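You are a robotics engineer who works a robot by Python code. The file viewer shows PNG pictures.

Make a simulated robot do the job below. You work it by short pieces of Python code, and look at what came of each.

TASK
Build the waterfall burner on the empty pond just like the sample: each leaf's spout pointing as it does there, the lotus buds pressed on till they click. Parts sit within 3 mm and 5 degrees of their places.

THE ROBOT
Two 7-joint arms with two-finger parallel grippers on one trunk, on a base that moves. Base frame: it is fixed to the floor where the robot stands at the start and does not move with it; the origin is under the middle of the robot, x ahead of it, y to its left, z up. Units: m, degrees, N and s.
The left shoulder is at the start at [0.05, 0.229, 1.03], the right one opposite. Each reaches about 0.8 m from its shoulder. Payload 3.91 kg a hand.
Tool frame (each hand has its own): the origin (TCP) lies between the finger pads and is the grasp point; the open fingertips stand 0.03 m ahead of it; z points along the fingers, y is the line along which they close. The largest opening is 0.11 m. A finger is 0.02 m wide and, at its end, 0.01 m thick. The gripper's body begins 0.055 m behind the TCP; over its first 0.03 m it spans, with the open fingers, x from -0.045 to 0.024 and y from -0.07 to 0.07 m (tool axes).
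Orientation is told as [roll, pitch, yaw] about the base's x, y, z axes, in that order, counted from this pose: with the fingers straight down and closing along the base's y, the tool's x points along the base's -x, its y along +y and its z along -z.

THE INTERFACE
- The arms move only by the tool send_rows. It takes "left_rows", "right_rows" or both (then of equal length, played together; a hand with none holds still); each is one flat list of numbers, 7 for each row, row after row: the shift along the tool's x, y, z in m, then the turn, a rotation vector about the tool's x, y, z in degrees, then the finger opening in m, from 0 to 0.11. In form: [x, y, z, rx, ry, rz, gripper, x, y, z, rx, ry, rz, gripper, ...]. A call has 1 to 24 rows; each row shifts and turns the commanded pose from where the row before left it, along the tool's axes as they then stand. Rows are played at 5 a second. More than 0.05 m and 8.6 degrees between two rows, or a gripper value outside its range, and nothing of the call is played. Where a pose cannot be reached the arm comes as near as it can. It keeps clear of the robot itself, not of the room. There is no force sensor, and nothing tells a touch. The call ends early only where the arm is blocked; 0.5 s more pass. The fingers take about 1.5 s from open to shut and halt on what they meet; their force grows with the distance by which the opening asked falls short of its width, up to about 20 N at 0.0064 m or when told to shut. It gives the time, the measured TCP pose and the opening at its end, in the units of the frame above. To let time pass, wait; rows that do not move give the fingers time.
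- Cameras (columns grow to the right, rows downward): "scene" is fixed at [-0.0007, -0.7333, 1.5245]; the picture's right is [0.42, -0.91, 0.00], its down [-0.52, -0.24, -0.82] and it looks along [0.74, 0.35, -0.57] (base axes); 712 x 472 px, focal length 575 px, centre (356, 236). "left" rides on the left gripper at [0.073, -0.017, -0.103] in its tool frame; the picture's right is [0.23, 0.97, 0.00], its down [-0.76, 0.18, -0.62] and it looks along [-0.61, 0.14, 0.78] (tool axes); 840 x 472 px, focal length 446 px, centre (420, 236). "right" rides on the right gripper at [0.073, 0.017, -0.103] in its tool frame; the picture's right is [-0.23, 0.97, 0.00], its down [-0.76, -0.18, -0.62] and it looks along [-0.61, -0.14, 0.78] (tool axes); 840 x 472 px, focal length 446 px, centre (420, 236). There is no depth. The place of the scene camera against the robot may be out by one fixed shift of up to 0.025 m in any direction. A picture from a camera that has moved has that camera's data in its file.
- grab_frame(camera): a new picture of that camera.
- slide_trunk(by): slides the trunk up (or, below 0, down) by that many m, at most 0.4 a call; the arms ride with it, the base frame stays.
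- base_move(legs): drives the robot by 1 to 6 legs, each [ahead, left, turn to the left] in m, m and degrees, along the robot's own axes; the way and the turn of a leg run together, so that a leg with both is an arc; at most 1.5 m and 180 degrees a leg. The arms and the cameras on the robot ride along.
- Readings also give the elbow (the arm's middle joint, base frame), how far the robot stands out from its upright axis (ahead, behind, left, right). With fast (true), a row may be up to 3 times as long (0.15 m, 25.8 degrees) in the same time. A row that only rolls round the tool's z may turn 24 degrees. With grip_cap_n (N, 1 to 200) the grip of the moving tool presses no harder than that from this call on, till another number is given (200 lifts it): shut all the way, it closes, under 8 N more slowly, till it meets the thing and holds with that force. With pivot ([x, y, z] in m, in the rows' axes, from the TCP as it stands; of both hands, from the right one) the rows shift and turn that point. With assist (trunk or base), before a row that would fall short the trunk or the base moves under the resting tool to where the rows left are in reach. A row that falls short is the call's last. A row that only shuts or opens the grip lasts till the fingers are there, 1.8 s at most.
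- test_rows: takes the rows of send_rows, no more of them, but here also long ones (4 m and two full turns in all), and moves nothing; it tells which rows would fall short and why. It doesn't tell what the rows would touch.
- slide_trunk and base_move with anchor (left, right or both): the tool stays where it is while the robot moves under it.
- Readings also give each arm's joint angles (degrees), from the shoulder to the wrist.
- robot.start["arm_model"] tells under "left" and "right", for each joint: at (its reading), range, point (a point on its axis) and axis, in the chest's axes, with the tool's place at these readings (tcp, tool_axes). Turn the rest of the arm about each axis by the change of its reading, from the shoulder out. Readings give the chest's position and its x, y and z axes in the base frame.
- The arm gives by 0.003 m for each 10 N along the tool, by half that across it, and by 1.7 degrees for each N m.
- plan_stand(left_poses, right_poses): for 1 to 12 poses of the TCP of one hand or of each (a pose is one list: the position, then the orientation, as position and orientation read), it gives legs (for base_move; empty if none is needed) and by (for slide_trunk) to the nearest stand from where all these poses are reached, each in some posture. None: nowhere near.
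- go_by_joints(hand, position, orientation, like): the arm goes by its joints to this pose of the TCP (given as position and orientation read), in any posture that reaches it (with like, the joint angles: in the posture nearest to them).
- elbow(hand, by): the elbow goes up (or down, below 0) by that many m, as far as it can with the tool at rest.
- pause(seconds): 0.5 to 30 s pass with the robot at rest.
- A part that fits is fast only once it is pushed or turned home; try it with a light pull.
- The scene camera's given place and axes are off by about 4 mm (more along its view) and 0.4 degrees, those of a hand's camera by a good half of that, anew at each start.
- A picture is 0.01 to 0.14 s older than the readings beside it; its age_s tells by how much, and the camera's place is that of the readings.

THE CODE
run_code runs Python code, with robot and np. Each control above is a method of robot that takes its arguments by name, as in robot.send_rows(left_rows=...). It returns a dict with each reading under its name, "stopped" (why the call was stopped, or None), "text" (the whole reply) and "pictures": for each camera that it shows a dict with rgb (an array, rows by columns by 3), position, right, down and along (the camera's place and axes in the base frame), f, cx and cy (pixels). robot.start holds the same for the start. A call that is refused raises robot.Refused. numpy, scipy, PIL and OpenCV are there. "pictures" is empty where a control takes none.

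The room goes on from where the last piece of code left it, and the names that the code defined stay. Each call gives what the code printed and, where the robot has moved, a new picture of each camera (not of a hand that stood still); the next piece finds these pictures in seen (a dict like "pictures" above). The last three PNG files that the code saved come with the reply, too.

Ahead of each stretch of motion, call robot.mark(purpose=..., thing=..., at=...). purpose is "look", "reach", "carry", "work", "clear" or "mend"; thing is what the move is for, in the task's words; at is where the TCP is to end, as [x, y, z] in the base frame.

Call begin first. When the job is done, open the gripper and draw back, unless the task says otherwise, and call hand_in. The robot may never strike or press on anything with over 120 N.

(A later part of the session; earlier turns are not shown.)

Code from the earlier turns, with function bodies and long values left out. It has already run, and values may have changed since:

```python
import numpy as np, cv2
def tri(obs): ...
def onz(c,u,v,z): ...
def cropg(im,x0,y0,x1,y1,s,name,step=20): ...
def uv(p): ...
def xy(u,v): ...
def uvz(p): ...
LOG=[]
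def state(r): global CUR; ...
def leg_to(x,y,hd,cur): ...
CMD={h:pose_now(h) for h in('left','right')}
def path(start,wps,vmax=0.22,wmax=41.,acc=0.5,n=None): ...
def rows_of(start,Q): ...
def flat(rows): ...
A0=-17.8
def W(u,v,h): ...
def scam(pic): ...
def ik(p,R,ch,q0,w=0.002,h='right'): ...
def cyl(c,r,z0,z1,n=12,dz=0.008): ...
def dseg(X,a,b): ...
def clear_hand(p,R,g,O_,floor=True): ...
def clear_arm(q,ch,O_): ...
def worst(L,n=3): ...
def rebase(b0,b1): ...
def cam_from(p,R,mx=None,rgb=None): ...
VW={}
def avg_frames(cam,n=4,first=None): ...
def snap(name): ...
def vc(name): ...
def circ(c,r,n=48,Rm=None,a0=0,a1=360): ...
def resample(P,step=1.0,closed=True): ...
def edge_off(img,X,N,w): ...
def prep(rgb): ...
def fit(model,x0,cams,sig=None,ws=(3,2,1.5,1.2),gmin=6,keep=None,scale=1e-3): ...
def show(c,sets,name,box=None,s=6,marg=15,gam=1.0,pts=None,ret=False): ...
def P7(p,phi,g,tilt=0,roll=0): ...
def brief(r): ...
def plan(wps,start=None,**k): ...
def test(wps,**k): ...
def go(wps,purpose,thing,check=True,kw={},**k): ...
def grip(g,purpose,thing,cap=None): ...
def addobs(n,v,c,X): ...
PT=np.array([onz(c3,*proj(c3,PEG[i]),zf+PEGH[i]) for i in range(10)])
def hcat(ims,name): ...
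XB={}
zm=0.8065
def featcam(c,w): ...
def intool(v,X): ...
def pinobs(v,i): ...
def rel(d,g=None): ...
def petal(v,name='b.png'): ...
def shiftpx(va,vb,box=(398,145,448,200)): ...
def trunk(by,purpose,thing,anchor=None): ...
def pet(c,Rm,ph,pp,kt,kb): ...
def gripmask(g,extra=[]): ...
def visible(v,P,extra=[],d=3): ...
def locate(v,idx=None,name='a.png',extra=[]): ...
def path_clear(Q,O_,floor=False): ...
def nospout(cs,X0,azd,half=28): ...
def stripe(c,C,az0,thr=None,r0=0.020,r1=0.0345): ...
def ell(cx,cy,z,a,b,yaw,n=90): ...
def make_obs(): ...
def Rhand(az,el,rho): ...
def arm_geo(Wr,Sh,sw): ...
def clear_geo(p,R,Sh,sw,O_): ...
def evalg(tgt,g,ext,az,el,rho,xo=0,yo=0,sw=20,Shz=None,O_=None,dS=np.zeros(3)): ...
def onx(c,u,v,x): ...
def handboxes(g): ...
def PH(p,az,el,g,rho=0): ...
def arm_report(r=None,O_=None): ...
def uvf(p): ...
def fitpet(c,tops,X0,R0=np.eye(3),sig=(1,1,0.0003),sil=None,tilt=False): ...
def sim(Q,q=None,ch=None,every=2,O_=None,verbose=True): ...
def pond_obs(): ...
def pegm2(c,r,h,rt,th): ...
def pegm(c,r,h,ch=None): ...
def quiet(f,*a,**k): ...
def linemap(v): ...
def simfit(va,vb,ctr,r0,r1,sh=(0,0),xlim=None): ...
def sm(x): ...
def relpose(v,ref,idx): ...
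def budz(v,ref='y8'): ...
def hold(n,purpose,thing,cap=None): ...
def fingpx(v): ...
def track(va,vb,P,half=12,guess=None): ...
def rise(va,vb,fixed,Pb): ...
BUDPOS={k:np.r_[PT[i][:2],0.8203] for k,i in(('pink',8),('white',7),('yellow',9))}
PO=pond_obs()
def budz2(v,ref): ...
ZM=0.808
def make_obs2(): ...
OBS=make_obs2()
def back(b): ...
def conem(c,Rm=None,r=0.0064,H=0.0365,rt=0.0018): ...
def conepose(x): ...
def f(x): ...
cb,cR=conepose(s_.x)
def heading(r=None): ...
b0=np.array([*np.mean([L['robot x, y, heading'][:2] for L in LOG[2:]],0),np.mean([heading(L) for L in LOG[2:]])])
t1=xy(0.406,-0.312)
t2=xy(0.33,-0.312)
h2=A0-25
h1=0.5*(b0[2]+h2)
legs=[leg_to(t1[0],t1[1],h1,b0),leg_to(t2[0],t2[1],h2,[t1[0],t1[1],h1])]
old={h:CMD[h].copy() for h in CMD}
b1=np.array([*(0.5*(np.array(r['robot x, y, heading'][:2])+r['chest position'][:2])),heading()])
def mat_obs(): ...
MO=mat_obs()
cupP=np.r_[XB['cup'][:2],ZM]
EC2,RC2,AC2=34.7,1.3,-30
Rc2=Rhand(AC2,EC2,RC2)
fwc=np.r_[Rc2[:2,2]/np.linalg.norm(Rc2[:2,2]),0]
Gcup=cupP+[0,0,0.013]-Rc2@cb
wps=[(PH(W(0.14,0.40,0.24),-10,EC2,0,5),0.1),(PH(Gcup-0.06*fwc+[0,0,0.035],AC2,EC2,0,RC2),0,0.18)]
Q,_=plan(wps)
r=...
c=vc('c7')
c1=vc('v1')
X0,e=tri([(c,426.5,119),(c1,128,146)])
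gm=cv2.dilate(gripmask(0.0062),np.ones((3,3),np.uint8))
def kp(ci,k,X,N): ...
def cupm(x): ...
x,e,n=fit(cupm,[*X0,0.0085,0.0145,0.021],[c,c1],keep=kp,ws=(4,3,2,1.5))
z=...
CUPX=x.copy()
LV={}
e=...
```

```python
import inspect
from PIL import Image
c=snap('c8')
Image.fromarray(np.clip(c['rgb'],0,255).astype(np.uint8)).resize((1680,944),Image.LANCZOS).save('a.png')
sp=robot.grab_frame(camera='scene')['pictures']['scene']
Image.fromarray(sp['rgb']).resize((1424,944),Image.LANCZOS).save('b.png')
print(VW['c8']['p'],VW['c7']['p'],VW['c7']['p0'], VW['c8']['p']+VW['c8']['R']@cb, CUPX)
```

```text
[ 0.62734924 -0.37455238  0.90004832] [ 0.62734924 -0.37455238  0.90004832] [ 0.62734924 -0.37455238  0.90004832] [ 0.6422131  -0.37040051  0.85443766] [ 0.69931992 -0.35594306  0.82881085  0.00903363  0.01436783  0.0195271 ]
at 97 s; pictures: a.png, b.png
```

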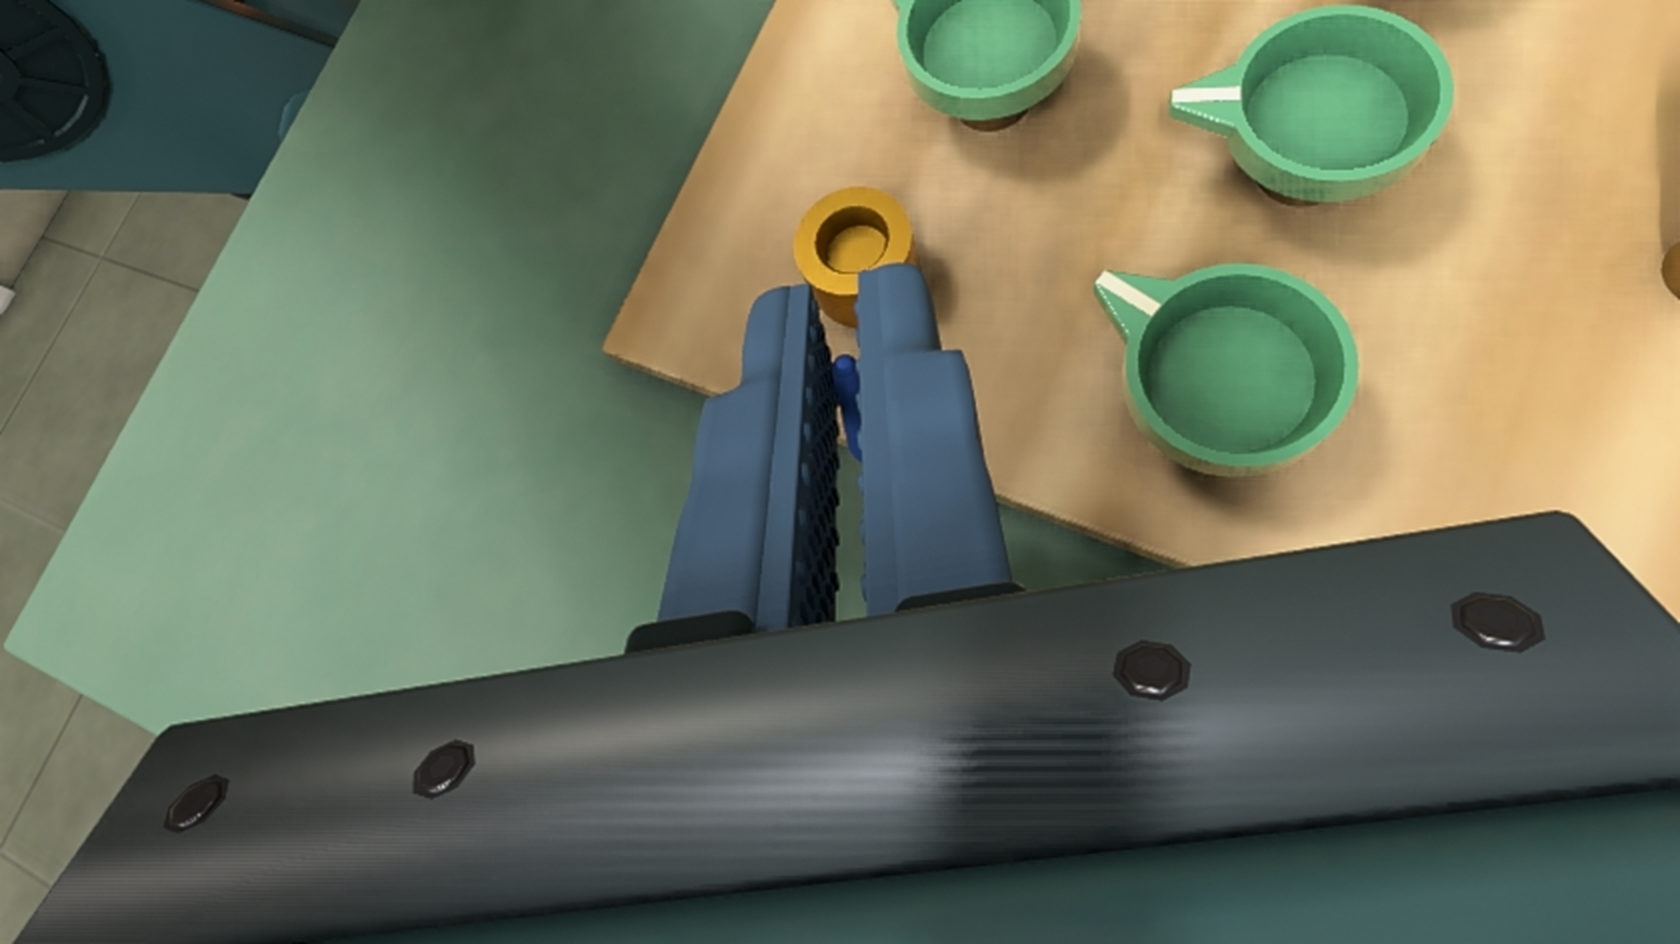

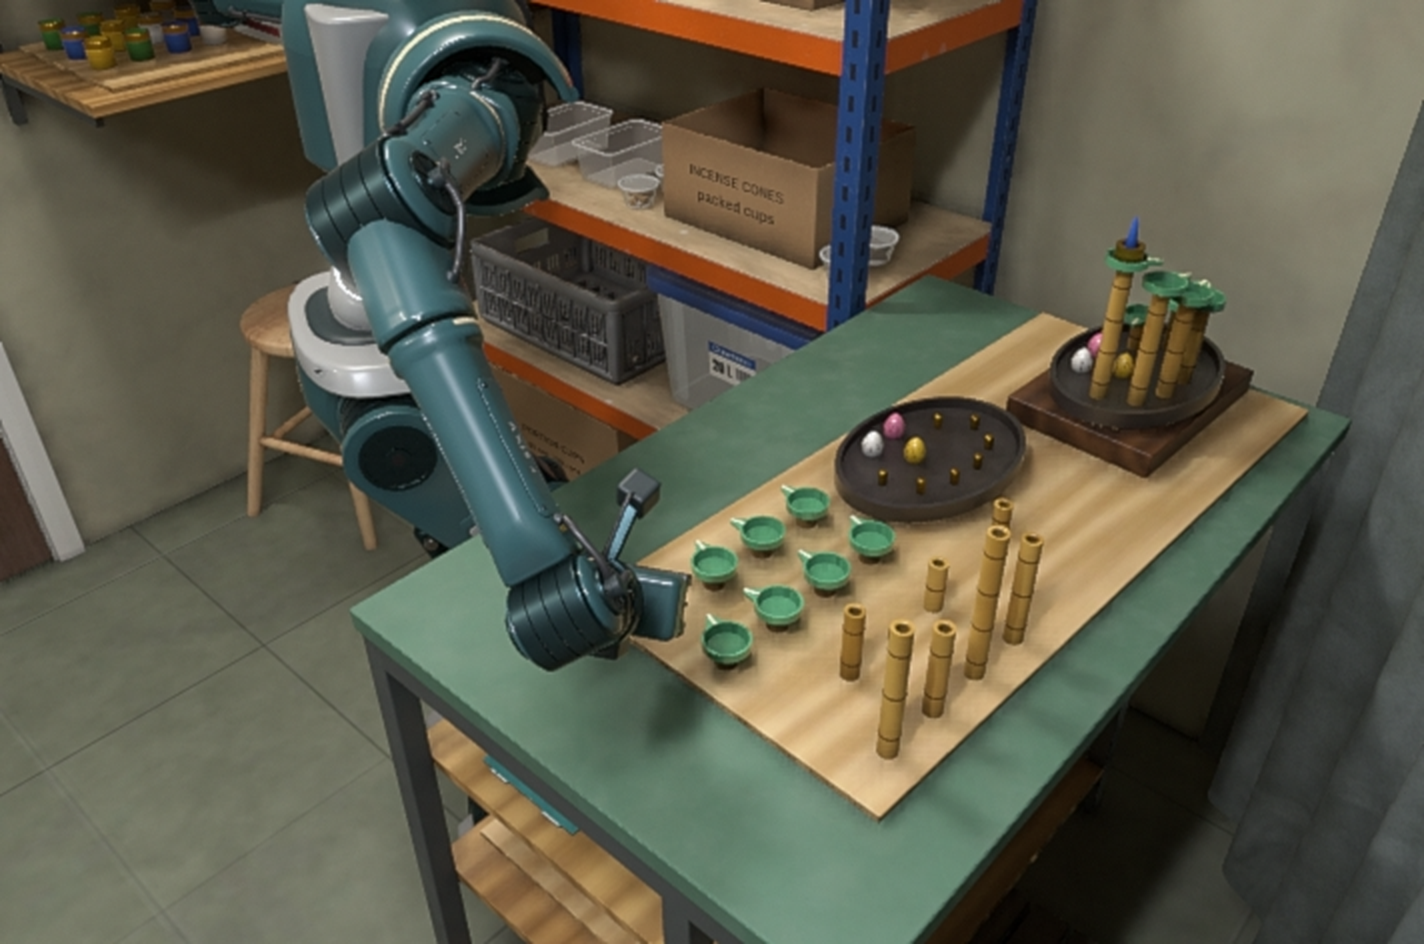

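```python
v=VW['c8'];base=v['p']+v['R']@cb
d=np.r_[CUPX[:2],CUPX[2]+0.006]-base;print(d)
r=go([(rel(d*[0.8,0.8,0.35]),0.012,0.08),(rel(d),0,0.05)],'carry','incense cone')
c=snap('c9');v=VW['c9'];base=v['p']+v['R']@cb;print('base',base,'d to cup mm',np.round((base-CUPX[:3])*1000,1))
sets=[circ(CUPX[:3],CUPX[3]),circ(CUPX[:3],CUPX[4]),circ(LV['l0'],0.0218),circ(LV['lb'],0.0218),conem(base,v['R']@cR)]
show(c,sets,'a.png',box=[250,0,840,330])
sp=avg_frames('scene',4);sc=scam(sp[1]);sc['rgb']=sp[0]
show(sc,[circ(CUPX[:3],CUPX[3]),circ(CUPX[:3],CUPX[4]),conem(base,v['R']@cR)],'b.png',marg=40,s=8)
```

```text
[ 0.05710682  0.01445745 -0.0196268 ]
6 rows: every row is in reach
t 98.6 stopped None | uvh [0.172 0.228 0.076] err mm [ 2.  -2.6  0.2] deg [ 0.26 -0.08 -0.07] grip 0.0061
   q [64.8, 120.4, -125.2, 81.1, -7.5, 77.1, -142.7] elbow [0.04  0.107 0.413] chest z 1.1664
base [ 0.69929103 -0.35637855  0.83616898] d to cup mm [-0.  -0.4  7.4]
at 99 s; pictures: scene, right, a.png, b.png
```

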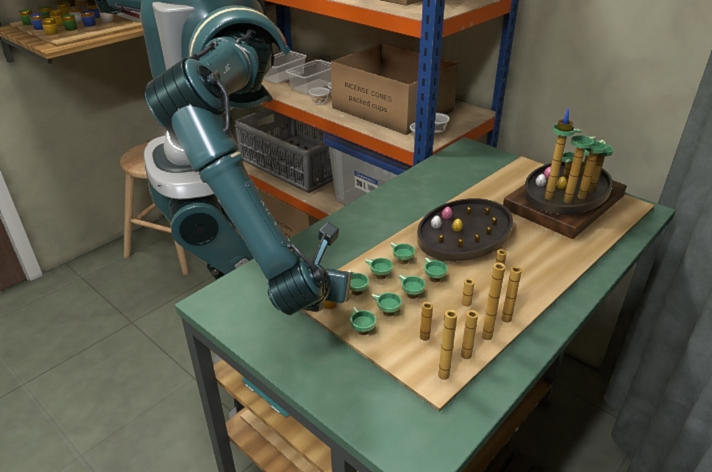

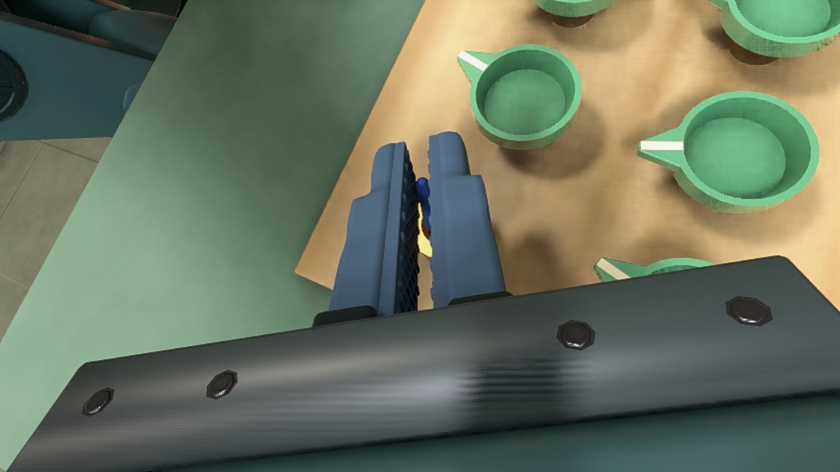

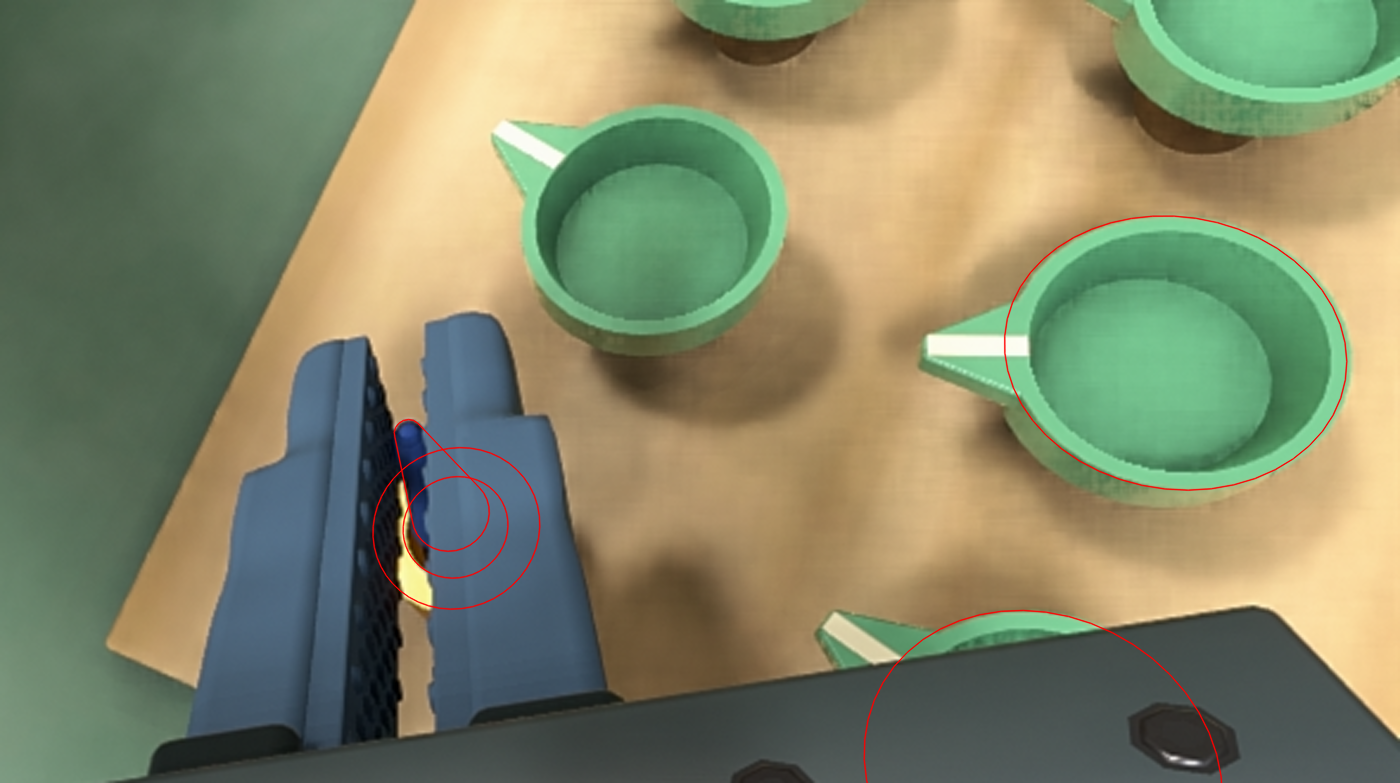

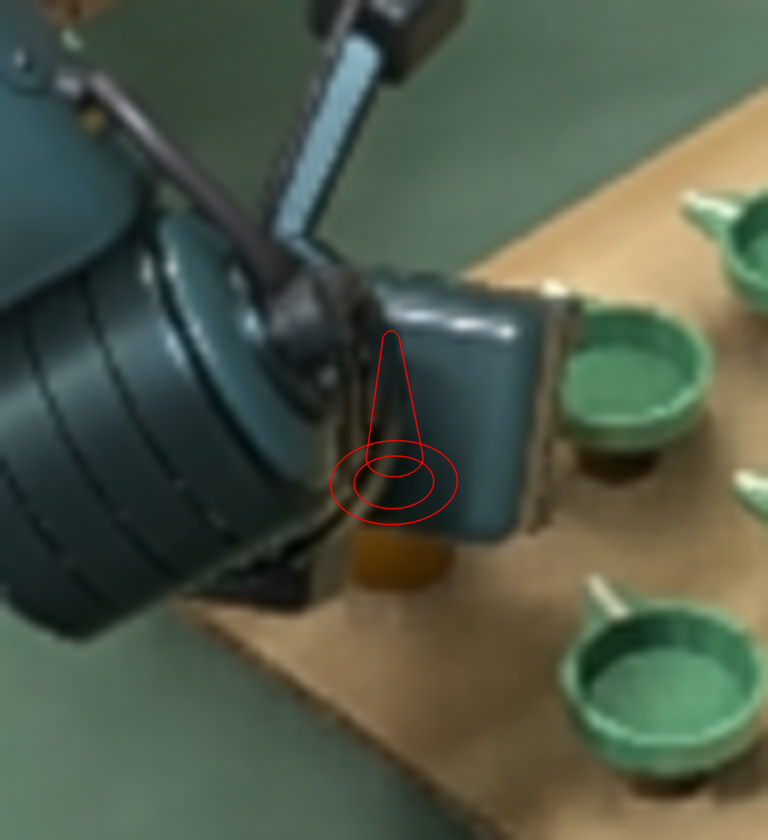

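```python
a=show(c,[circ(CUPX[:3],CUPX[3]),circ(CUPX[:3],CUPX[4]),conem(base,v['R']@cR)],'a.png',box=[400,165,470,270],s=9,ret=True)
b=show(c,[],'a.png',box=[400,165,470,270],s=9,ret=True,gam=0.7)
hcat([a,b],'a.png')
X=LV['lb']
x,e,n=fit(lambda x:[circ(x[:3],0.0192)],X,c,sig=[.01,.01,.003]);print(np.round((x-X)*1000,2),e,n)
c7=vc('c7');x7,e,n=fit(lambda x:[circ(x[:3],0.0192)],X,c7,sig=[.01,.01,.003]);print(np.round((x7-X)*1000,2),e,n)
x,e,n=fit(lambda x:[circ(x[:3],x[3])],np.r_[X,0.0192],[c,c7],sig=[.01,.01,.003,.001]);print(np.round((x-np.r_[X,0])*1000,2),e,n)
```

```text
[-0.15 -0.54  0.28] 0.11823928848738774 362
[-0.01  0.01  0.02] 0.11567312547117581 280
[-0.59 -0.05  1.08 19.1 ] 0.37287083259078013 642
at 99 s; pictures: a.png
```

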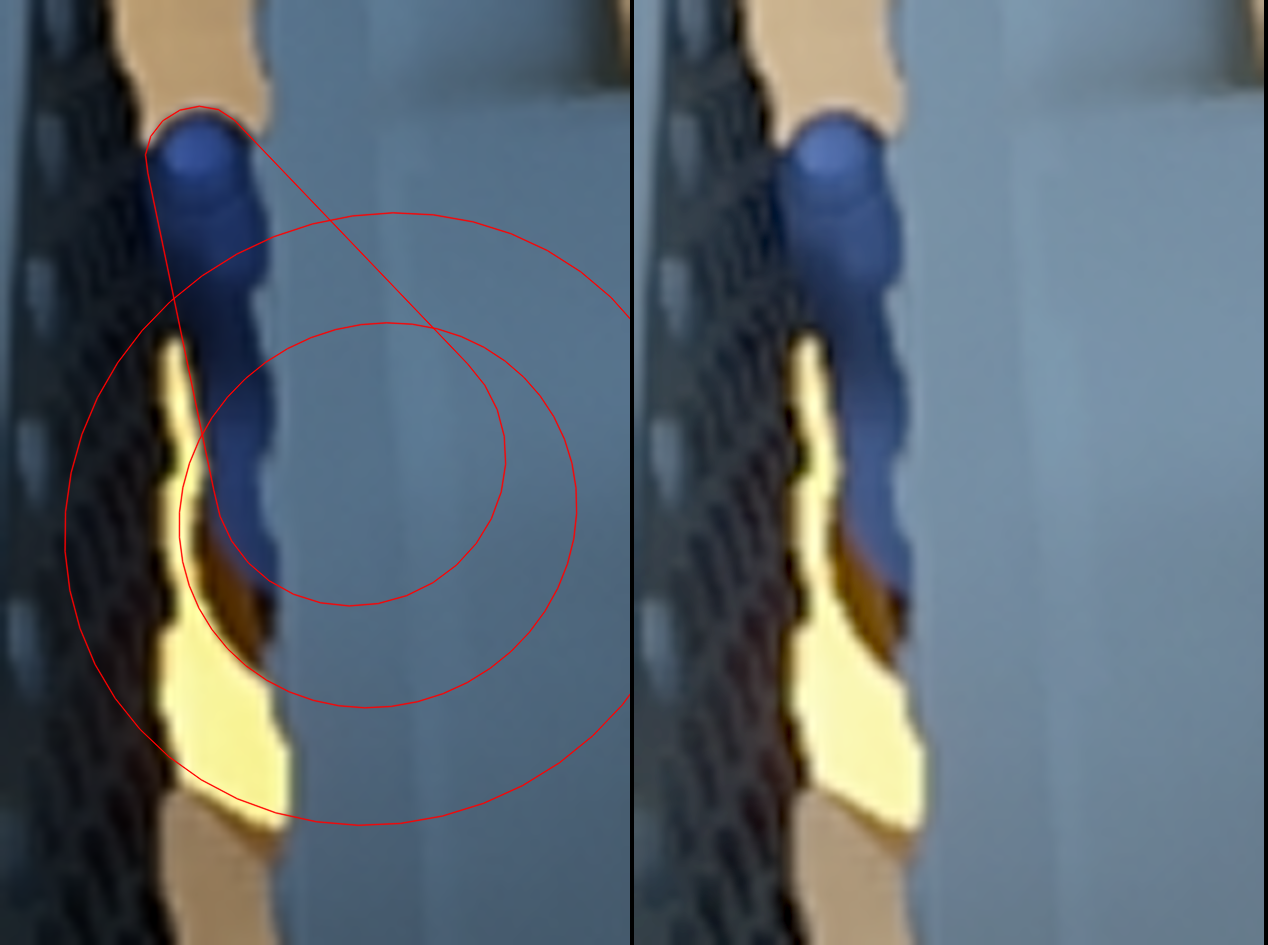

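```python
r=go([(rel([0,-0.0003,-0.0139]),0,0.025)],'carry','incense cone')
c=snap('c10');v=VW['c10'];base=v['p']+v['R']@cb;print('base',base,'d to cup mm',np.round((base-CUPX[:3])*1000,1))
a=show(c,[circ(CUPX[:3],CUPX[3]),circ(CUPX[:3],CUPX[4]),conem(base,v['R']@cR)],'a.png',box=[400,165,470,270],s=9,ret=True)
b=show(c,[],'a.png',box=[400,165,470,270],s=9,ret=True,gam=0.7)
hcat([a,b],'a.png')
x,e,n=fit(lambda x:[circ(x[:3],0.0192)],LV['lb'],c,sig=[.01,.01,.003]);print(np.round((x-LV['lb'])*1000,2),e,n)
```

```text
4 rows: every row is in reach
t 99.7 stopped None | uvh [0.171 0.227 0.062] err mm [ 1.2 -1.  -0. ] deg [ 0.26 -0.08 -0.07] grip 0.0061
   q [66.9, 118.7, -128.6, 79.3, -6.6, 76.7, -144.2] elbow [0.04  0.116 0.401] chest z 1.1664
base [ 0.69900299 -0.35544133  0.82259366] d to cup mm [-0.3  0.5 -6.2]
[ 0.08  0.9  -0.23] 0.11985027583062902 392
at 100 s; pictures: scene, right, a.png
```

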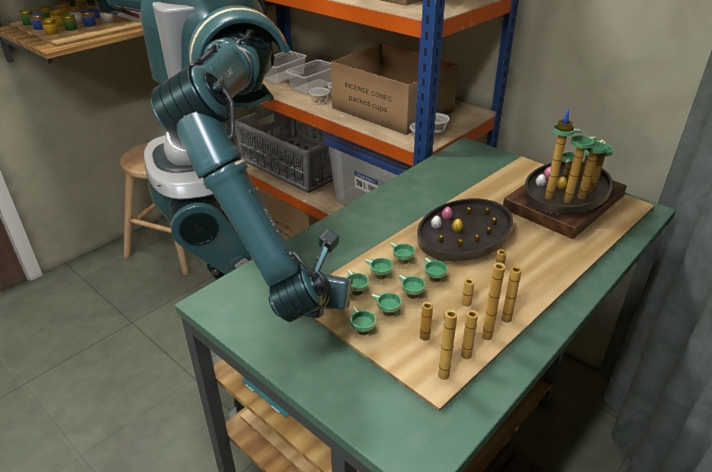

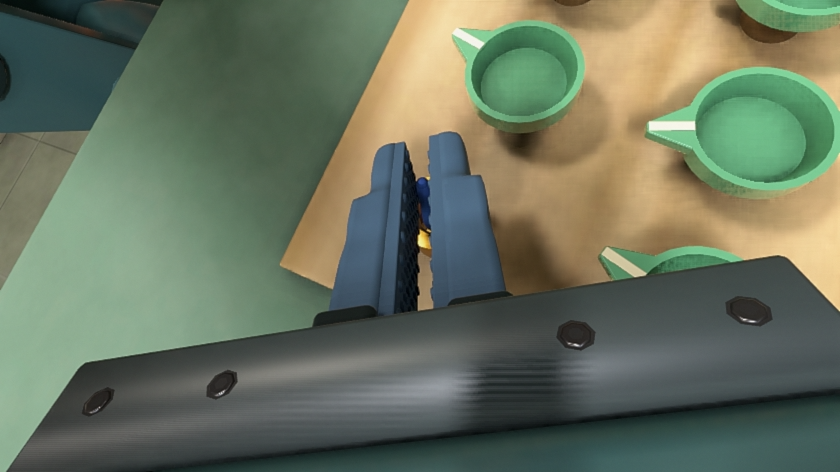

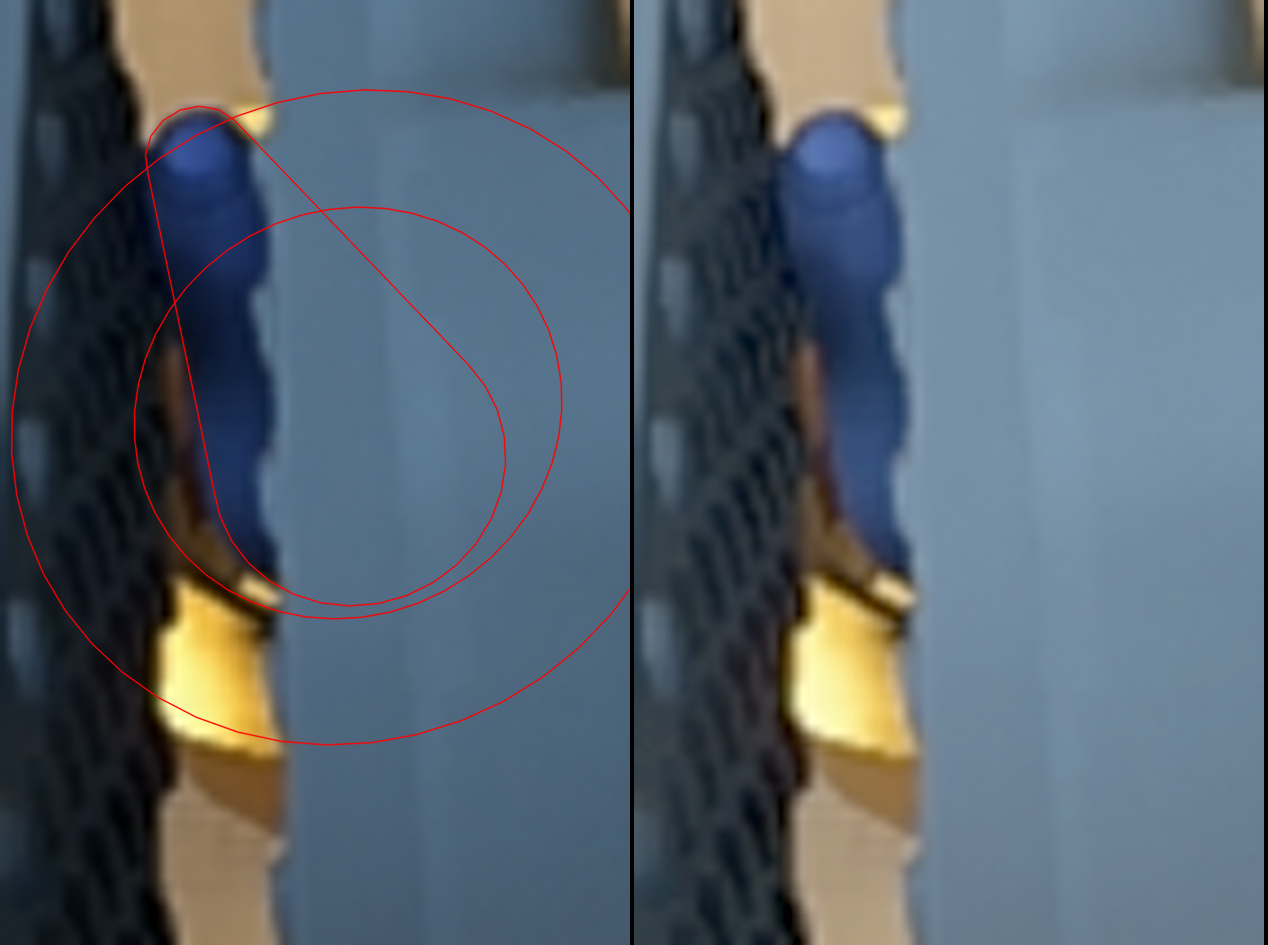

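```python
robot.mark(purpose='carry',thing='incense cone',at=[round(float(x),4) for x in rel([0,0,-0.001])[:3]])
q0=CMD['right'].copy();q1=rel([0.0002,0.0002,-0.0010])
rows=rows_of(q0,np.array([q1,q1]))
r=state(robot.send_rows(right_rows=flat(rows)));CMD['right']=q1.copy();brief(r)
r=grip(0.036,'clear','incense cone')
c=snap('c11');v=VW['c11'];base=v['p']+v['R']@cb;print('base',base)
a=show(c,[circ(CUPX[:3],CUPX[3]),circ(CUPX[:3],CUPX[4]),conem(base,v['R']@cR)],'a.png',box=[380,155,490,270],s=6,ret=True)
b=show(c,[],'a.png',box=[380,155,490,270],s=6,ret=True,gam=0.7)
hcat([a,b],'a.png')
```

```text
t 100.2 stopped None | uvh [0.17  0.227 0.061] err mm [ 0.1 -0.7  0.5] deg [ 0.26 -0.08 -0.07] grip 0.0061
   q [67.1, 118.7, -128.9, 79.2, -6.5, 76.6, -144.4] elbow [0.04  0.116 0.401] chest z 1.1664
t 101.0 stopped None | uvh [0.17  0.227 0.061] err mm [ 0.1 -0.7  0.5] deg [ 0.26 -0.08 -0.07] grip 0.0364
   q [67.1, 118.6, -128.9, 79.2, -6.5, 76.6, -144.4] elbow [0.04  0.116 0.401] chest z 1.1664
base [ 0.69876474 -0.35501019  0.82170289]
at 101 s; pictures: scene, right, a.png
```

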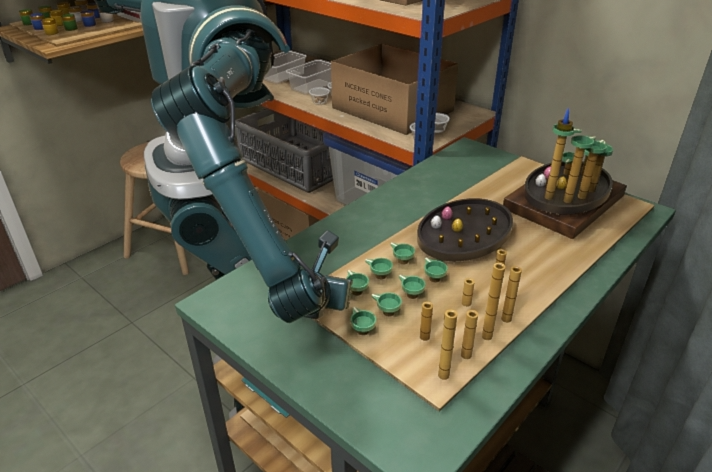

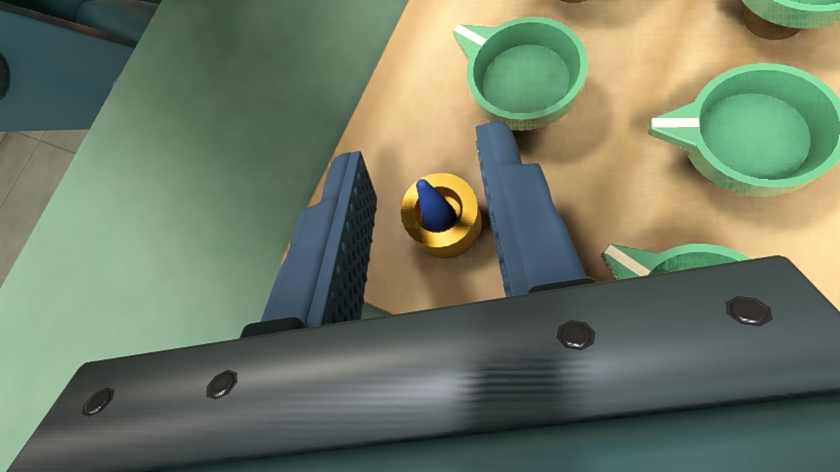

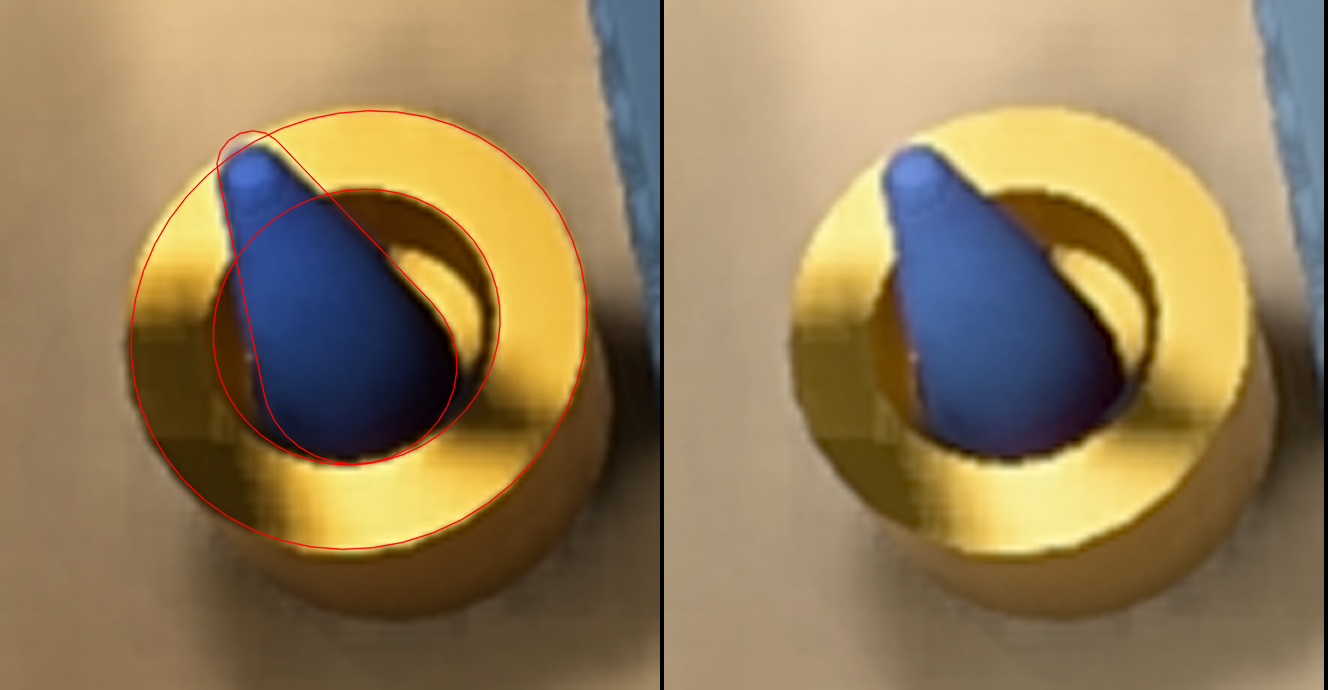

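```python
x,e,n=fit(lambda x:[circ(x[:3],0.00903)],CUPX[:3],c,sig=[.003,.003,.0005],keep=lambda ci,k,X,N:~((X[:,0]<436)&(X[:,1]<200)));cupc=x;print('cup',x,e,n)
cblue=featcam(c,[-1,0,1])
x,e,n=fit(lambda x:[conem([x[0],x[1],cupc[2]-0.0074],None,x[2],x[3])],[base[0],base[1],0.0065,0.036],cblue,sig=[.003,.003,.0003,.001],keep=lambda ci,k,X,N:X[:,1]<220)
print('cone',x,e,n,'off mm',np.round((x[:2]-cupc[:2])*1000,2))
show(c,[conem([x[0],x[1],cupc[2]-0.0074],None,x[2],x[3]),circ(cupc,0.00903)],'a.png',box=[380,155,490,270],s=6)
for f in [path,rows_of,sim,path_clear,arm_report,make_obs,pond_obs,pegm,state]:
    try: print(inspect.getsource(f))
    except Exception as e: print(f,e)
print(OBS.shape,PO.shape,MO.shape)
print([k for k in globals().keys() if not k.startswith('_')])
```

```text
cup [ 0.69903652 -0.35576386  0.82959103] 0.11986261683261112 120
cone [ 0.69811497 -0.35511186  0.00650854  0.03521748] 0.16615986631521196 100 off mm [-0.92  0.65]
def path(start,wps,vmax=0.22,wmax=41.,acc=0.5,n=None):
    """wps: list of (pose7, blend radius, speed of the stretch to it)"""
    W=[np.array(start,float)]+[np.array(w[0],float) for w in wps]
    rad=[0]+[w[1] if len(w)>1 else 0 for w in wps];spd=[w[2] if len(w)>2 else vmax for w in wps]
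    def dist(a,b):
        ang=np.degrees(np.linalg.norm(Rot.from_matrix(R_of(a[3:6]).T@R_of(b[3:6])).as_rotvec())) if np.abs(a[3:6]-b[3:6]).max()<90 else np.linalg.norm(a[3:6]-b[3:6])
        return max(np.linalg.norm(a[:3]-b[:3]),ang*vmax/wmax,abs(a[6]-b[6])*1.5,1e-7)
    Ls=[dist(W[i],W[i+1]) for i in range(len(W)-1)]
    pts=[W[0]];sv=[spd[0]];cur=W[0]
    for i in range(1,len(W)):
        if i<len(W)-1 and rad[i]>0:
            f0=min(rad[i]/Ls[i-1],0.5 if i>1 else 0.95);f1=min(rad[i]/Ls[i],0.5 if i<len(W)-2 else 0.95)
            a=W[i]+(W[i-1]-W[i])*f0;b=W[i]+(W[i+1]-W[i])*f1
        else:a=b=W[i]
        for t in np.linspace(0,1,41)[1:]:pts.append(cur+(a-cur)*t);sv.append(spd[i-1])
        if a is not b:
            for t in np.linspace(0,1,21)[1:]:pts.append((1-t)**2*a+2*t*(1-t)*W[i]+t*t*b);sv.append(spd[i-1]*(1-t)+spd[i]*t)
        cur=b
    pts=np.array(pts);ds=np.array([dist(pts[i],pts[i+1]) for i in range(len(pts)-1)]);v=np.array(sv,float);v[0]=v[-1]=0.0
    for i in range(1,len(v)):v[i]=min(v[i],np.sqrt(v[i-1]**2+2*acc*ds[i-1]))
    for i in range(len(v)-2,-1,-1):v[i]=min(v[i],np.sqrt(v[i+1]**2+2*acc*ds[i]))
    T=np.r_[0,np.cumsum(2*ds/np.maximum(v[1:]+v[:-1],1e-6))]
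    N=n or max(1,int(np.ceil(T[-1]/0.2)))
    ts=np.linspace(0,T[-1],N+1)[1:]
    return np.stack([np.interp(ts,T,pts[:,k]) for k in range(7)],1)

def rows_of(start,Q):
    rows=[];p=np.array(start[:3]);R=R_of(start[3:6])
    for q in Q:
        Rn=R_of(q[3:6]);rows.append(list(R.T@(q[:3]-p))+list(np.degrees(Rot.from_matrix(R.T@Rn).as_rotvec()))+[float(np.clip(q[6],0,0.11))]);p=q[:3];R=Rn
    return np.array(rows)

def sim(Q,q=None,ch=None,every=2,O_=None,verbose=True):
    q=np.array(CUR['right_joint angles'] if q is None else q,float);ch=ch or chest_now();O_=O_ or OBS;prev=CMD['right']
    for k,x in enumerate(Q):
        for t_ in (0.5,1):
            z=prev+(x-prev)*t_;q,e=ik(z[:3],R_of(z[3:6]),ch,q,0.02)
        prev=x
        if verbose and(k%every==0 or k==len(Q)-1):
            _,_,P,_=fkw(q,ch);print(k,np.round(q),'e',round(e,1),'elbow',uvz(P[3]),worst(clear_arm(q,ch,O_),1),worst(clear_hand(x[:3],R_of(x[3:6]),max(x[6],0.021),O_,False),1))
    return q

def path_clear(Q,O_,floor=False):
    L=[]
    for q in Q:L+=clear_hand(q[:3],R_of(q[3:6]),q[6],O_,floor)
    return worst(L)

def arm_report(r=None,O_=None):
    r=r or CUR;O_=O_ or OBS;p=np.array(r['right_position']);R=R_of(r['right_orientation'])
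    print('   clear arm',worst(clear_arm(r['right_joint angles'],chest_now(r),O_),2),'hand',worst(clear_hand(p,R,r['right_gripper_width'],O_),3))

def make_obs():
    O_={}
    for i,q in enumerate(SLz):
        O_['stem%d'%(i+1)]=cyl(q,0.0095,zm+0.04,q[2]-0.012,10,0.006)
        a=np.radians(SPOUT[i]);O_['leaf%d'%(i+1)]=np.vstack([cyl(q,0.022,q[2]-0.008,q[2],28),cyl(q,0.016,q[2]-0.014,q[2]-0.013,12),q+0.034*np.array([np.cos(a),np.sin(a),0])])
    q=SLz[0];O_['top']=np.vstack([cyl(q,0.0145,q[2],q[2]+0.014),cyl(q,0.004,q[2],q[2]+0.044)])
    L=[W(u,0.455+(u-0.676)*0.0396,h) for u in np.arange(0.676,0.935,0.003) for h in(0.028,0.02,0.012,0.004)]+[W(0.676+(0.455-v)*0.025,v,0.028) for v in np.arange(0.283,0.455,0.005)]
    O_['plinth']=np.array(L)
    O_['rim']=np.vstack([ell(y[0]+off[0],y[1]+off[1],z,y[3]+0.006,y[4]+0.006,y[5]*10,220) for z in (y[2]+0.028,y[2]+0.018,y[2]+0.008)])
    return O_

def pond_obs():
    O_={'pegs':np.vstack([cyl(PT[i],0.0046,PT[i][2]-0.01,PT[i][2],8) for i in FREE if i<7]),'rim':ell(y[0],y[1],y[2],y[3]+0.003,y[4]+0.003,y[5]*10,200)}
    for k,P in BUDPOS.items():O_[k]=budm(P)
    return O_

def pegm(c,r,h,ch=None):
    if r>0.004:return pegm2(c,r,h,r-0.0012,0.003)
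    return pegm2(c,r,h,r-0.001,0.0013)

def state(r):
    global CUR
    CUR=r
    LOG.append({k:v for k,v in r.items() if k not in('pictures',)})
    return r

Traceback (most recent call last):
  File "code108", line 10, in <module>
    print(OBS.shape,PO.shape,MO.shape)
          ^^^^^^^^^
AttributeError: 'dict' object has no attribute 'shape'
at 101 s; pictures: a.png
```

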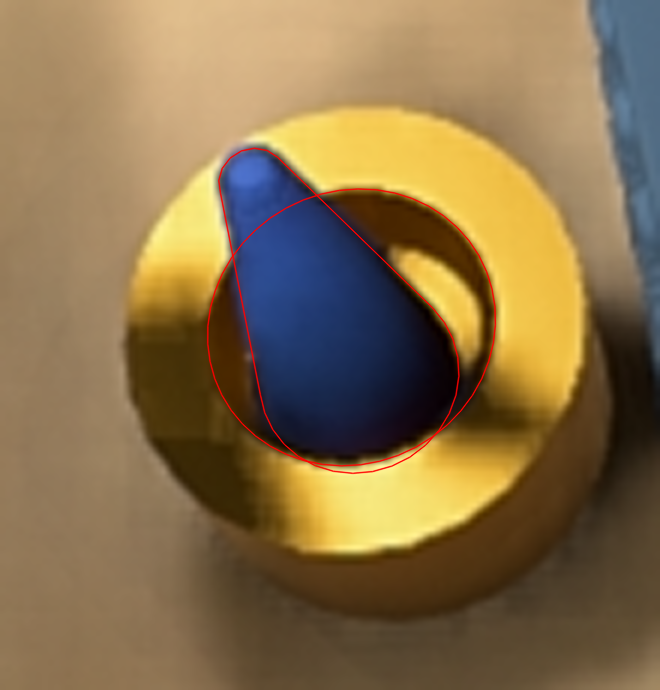

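```python
CONEOFF=x[:2]-cupc[:2];CUPC=cupc.copy()
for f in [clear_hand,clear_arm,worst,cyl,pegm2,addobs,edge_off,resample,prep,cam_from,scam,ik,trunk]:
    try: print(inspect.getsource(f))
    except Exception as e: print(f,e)
print(OBS.keys(),PO.keys(),MO.keys())
print({k:uvz(np.mean(v_,0)) for k,v_ in MO.items()})
print({k:uvz(v_) for k,v_ in BUDPOS.items()})
print(LV, zm, ZM)
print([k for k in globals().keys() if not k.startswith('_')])
```

```text
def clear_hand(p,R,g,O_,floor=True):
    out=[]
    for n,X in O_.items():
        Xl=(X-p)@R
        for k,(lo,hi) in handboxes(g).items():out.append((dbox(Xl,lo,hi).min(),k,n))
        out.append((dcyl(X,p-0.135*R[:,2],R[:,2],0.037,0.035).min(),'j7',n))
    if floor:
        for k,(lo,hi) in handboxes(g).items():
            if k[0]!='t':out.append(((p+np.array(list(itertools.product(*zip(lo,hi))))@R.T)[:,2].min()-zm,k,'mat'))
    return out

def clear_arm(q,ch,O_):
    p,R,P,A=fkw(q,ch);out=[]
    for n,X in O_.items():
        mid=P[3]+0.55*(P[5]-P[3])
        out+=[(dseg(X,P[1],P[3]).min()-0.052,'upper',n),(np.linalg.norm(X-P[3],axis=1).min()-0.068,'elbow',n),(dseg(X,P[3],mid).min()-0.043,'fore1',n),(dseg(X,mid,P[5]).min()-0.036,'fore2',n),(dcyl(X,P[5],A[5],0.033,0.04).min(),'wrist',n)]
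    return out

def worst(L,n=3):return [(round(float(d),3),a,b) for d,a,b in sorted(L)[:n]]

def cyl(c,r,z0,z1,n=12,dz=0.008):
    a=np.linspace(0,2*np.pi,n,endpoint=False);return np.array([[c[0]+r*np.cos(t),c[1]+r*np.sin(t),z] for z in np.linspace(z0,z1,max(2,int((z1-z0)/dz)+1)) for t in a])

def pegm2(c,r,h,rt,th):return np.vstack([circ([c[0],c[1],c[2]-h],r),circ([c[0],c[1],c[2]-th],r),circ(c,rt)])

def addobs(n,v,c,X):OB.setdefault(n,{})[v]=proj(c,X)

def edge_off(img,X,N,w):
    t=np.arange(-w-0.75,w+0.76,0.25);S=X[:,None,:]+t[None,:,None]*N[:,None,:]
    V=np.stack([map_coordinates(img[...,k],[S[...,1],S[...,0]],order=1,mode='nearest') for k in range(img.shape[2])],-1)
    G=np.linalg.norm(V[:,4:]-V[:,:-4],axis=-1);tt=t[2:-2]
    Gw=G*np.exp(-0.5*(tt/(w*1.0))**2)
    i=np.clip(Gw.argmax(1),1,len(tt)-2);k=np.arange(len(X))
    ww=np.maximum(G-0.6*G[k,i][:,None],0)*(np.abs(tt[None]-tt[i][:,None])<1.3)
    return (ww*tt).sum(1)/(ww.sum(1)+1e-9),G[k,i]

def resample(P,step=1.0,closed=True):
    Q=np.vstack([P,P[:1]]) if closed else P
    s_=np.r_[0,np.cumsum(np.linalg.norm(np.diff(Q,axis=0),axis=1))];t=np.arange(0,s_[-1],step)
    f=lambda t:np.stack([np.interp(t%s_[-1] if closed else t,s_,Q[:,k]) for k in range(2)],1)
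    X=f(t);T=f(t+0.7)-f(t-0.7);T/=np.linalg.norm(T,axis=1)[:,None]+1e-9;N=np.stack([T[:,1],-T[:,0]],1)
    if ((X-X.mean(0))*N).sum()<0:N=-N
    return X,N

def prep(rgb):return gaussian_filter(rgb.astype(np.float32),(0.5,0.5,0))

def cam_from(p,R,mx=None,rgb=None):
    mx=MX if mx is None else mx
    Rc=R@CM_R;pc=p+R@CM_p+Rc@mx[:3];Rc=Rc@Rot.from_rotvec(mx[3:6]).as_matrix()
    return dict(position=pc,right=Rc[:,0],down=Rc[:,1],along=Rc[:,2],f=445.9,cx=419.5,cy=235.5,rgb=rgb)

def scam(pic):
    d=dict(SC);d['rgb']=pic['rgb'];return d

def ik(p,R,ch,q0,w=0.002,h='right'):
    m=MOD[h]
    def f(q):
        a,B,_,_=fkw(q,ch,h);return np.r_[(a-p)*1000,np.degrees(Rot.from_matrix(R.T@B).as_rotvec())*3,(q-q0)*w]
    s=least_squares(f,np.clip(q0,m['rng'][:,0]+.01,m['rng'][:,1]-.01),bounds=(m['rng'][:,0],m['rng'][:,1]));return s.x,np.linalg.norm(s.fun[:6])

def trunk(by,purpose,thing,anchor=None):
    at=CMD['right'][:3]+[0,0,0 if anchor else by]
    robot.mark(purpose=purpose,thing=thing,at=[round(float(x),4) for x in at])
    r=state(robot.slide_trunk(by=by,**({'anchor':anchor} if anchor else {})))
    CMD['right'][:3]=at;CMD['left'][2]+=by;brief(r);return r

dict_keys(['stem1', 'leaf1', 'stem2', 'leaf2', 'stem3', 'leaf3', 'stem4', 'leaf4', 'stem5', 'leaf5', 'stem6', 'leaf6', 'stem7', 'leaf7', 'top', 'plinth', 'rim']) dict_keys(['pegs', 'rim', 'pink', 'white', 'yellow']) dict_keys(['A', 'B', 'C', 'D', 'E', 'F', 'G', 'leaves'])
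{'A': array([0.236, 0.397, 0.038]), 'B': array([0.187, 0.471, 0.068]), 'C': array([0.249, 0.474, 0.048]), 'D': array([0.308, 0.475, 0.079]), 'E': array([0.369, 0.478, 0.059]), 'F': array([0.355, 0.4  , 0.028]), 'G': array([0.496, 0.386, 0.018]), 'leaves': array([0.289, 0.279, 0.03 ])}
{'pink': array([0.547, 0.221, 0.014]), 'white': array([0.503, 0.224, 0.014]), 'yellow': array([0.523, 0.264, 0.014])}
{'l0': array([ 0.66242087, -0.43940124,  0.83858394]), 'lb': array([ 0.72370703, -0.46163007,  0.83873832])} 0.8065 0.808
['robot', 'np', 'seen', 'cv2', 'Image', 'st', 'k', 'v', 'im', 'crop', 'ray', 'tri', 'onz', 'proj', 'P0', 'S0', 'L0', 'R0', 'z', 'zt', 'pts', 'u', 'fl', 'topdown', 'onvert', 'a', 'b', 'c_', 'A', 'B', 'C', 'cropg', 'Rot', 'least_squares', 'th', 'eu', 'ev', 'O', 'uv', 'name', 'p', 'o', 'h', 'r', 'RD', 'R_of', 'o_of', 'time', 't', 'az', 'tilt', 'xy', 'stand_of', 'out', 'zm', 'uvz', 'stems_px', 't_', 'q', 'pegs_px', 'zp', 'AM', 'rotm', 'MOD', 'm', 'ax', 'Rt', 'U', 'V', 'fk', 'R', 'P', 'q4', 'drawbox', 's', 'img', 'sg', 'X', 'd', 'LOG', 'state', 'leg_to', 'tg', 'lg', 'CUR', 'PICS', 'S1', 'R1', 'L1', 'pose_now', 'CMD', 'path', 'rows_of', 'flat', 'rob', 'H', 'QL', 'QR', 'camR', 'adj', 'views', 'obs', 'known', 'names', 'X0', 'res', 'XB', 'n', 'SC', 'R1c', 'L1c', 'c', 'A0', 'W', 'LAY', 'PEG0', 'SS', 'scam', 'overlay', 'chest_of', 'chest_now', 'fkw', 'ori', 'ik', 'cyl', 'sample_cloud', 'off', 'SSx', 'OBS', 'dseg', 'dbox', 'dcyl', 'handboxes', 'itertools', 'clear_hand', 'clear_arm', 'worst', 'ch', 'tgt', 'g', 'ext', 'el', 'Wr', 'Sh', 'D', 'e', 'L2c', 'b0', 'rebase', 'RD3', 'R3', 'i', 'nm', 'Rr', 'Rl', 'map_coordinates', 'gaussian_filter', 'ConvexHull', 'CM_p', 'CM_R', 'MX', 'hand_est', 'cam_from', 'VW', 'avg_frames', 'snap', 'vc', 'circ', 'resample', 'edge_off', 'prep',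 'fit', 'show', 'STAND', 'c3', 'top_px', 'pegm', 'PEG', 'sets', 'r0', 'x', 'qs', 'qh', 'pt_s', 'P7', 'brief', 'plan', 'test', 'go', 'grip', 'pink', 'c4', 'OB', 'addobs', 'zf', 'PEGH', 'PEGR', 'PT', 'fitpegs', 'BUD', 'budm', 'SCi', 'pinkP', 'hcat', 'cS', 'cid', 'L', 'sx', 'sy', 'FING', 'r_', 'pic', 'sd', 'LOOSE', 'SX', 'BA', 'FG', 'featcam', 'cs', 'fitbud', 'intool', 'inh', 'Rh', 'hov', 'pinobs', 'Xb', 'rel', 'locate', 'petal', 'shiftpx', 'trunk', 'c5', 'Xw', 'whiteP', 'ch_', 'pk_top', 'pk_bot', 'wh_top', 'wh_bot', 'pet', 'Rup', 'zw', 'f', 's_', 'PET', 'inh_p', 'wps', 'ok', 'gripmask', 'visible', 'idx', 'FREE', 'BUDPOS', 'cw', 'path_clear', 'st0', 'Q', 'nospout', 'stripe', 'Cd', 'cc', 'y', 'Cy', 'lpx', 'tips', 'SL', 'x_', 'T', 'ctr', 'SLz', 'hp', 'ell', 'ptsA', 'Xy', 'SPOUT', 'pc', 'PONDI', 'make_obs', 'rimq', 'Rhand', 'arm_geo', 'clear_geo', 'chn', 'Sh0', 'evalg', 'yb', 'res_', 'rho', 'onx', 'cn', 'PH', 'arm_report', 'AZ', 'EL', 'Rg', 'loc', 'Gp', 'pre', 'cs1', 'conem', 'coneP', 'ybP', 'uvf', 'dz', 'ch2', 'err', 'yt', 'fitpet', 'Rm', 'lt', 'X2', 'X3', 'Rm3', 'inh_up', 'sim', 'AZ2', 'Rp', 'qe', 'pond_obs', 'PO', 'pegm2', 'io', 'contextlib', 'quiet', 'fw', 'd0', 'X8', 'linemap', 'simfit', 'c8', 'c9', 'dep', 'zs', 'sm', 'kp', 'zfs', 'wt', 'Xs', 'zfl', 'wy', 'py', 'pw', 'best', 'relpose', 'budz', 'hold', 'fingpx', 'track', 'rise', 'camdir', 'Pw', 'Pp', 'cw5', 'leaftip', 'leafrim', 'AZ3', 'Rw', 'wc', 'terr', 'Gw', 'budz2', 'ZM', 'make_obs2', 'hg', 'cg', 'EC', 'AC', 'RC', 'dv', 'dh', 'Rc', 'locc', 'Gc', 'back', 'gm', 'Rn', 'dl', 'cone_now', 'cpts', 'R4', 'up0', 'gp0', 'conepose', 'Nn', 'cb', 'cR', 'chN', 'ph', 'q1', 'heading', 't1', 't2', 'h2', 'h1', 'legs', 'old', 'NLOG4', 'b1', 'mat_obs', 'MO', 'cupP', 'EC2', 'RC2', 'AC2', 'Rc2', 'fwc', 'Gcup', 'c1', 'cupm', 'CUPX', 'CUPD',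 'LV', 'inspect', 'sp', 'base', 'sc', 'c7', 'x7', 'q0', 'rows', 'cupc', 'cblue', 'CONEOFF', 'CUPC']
at 101 s; pictures: none, as the robot has not moved
```

```python
MO['cup']=np.vstack([cyl(CUPC,0.0144,ZM,CUPC[2]),cyl(CUPC,0.004,CUPC[2],CUPC[2]+0.029,6,0.004)])
ALL=lambda:{**{'S'+k:v for k,v in OBS.items()},**PO,**MO}
wps=[(rel([-0.004,0,0.055]),0.03,0.12),(P7(W(0.40,0.33,0.125),170,0.036,10),0.06,0.25),(P7(W(0.496,0.386,0.086),175,0.036),0,0.18)]
Q,rows=plan(wps);print(len(Q));q=sim(Q,O_=ALL());test(wps)
for ph in (150,175,190,210,240,270):
    print(ph,path_clear([P7(PT[6]+[0,0,0.03],ph,0.03),P7(PT[6]+[0,0,0.06],ph,0.03)],{k:v for k,v in ALL().items() if k!='pegs'}))
```

```text
12
0 [  66.  120. -127.   80.   -7.   77. -144.] e 0.0 elbow [0.037 0.109 0.407] [(0.154, 'fore2', 'leaves')] [(0.013, 't+', 'cup')]
2 [  57.  126. -112.   89.  -10.   73. -134.] e 0.0 elbow [0.033 0.092 0.445] [(0.177, 'wrist', 'B')] [(0.039, 't-', 'cup')]
4 [  41.  124.  -89.  101.  -20.   49. -109.] e 0.0 elbow [0.069 0.116 0.477] [(0.164, 'wrist', 'B')] [(0.059, 't+', 'leaves')]
6 [ 10. 119. -53. 102. -39.  40. -70.] e 0.0 elbow [0.147 0.163 0.498] [(0.154, 'wrist', 'D')] [(0.061, 't+', 'leaves')]
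8 [-27. 121. -17.  89. -46.  45. -50.] e 0.0 elbow [0.239 0.198 0.486] [(0.158, 'wrist', 'D')] [(0.055, 't-', 'rim')]
10 [-53. 127.   1.  72. -39.  50. -49.] e 0.0 elbow [0.318 0.208 0.458] [(0.166, 'wrist', 'E')] [(0.024, 't+', 'G')]
11 [-56. 129.   3.  69. -38.  51. -49.] e 0.0 elbow [0.329 0.208 0.452] [(0.167, 'wrist', 'Sleaf1')] [(0.022, 't+', 'G')]
12 rows: every row is in reach
150 [(0.017, 't-', 'pink'), (0.021, 't-', 'rim'), (0.026, 'f-', 'pink')]
175 [(0.017, 't-', 'rim'), (0.025, 't-', 'pink'), (0.035, 'f-', 'pink')]
190 [(0.017, 't-', 'rim'), (0.03, 't-', 'pink'), (0.035, 'f-', 'rim')]
210 [(0.018, 't-', 'rim'), (0.035, 't+', 'pink'), (0.035, 'f-', 'rim')]
240 [(0.017, 't-', 'rim'), (0.025, 't+', 'pink'), (0.035, 'f-', 'rim')]
270 [(0.016, 't+', 'pink'), (0.02, 't-', 'rim'), (0.026, 'f+', 'pink')]
at 101 s; pictures: scene
```

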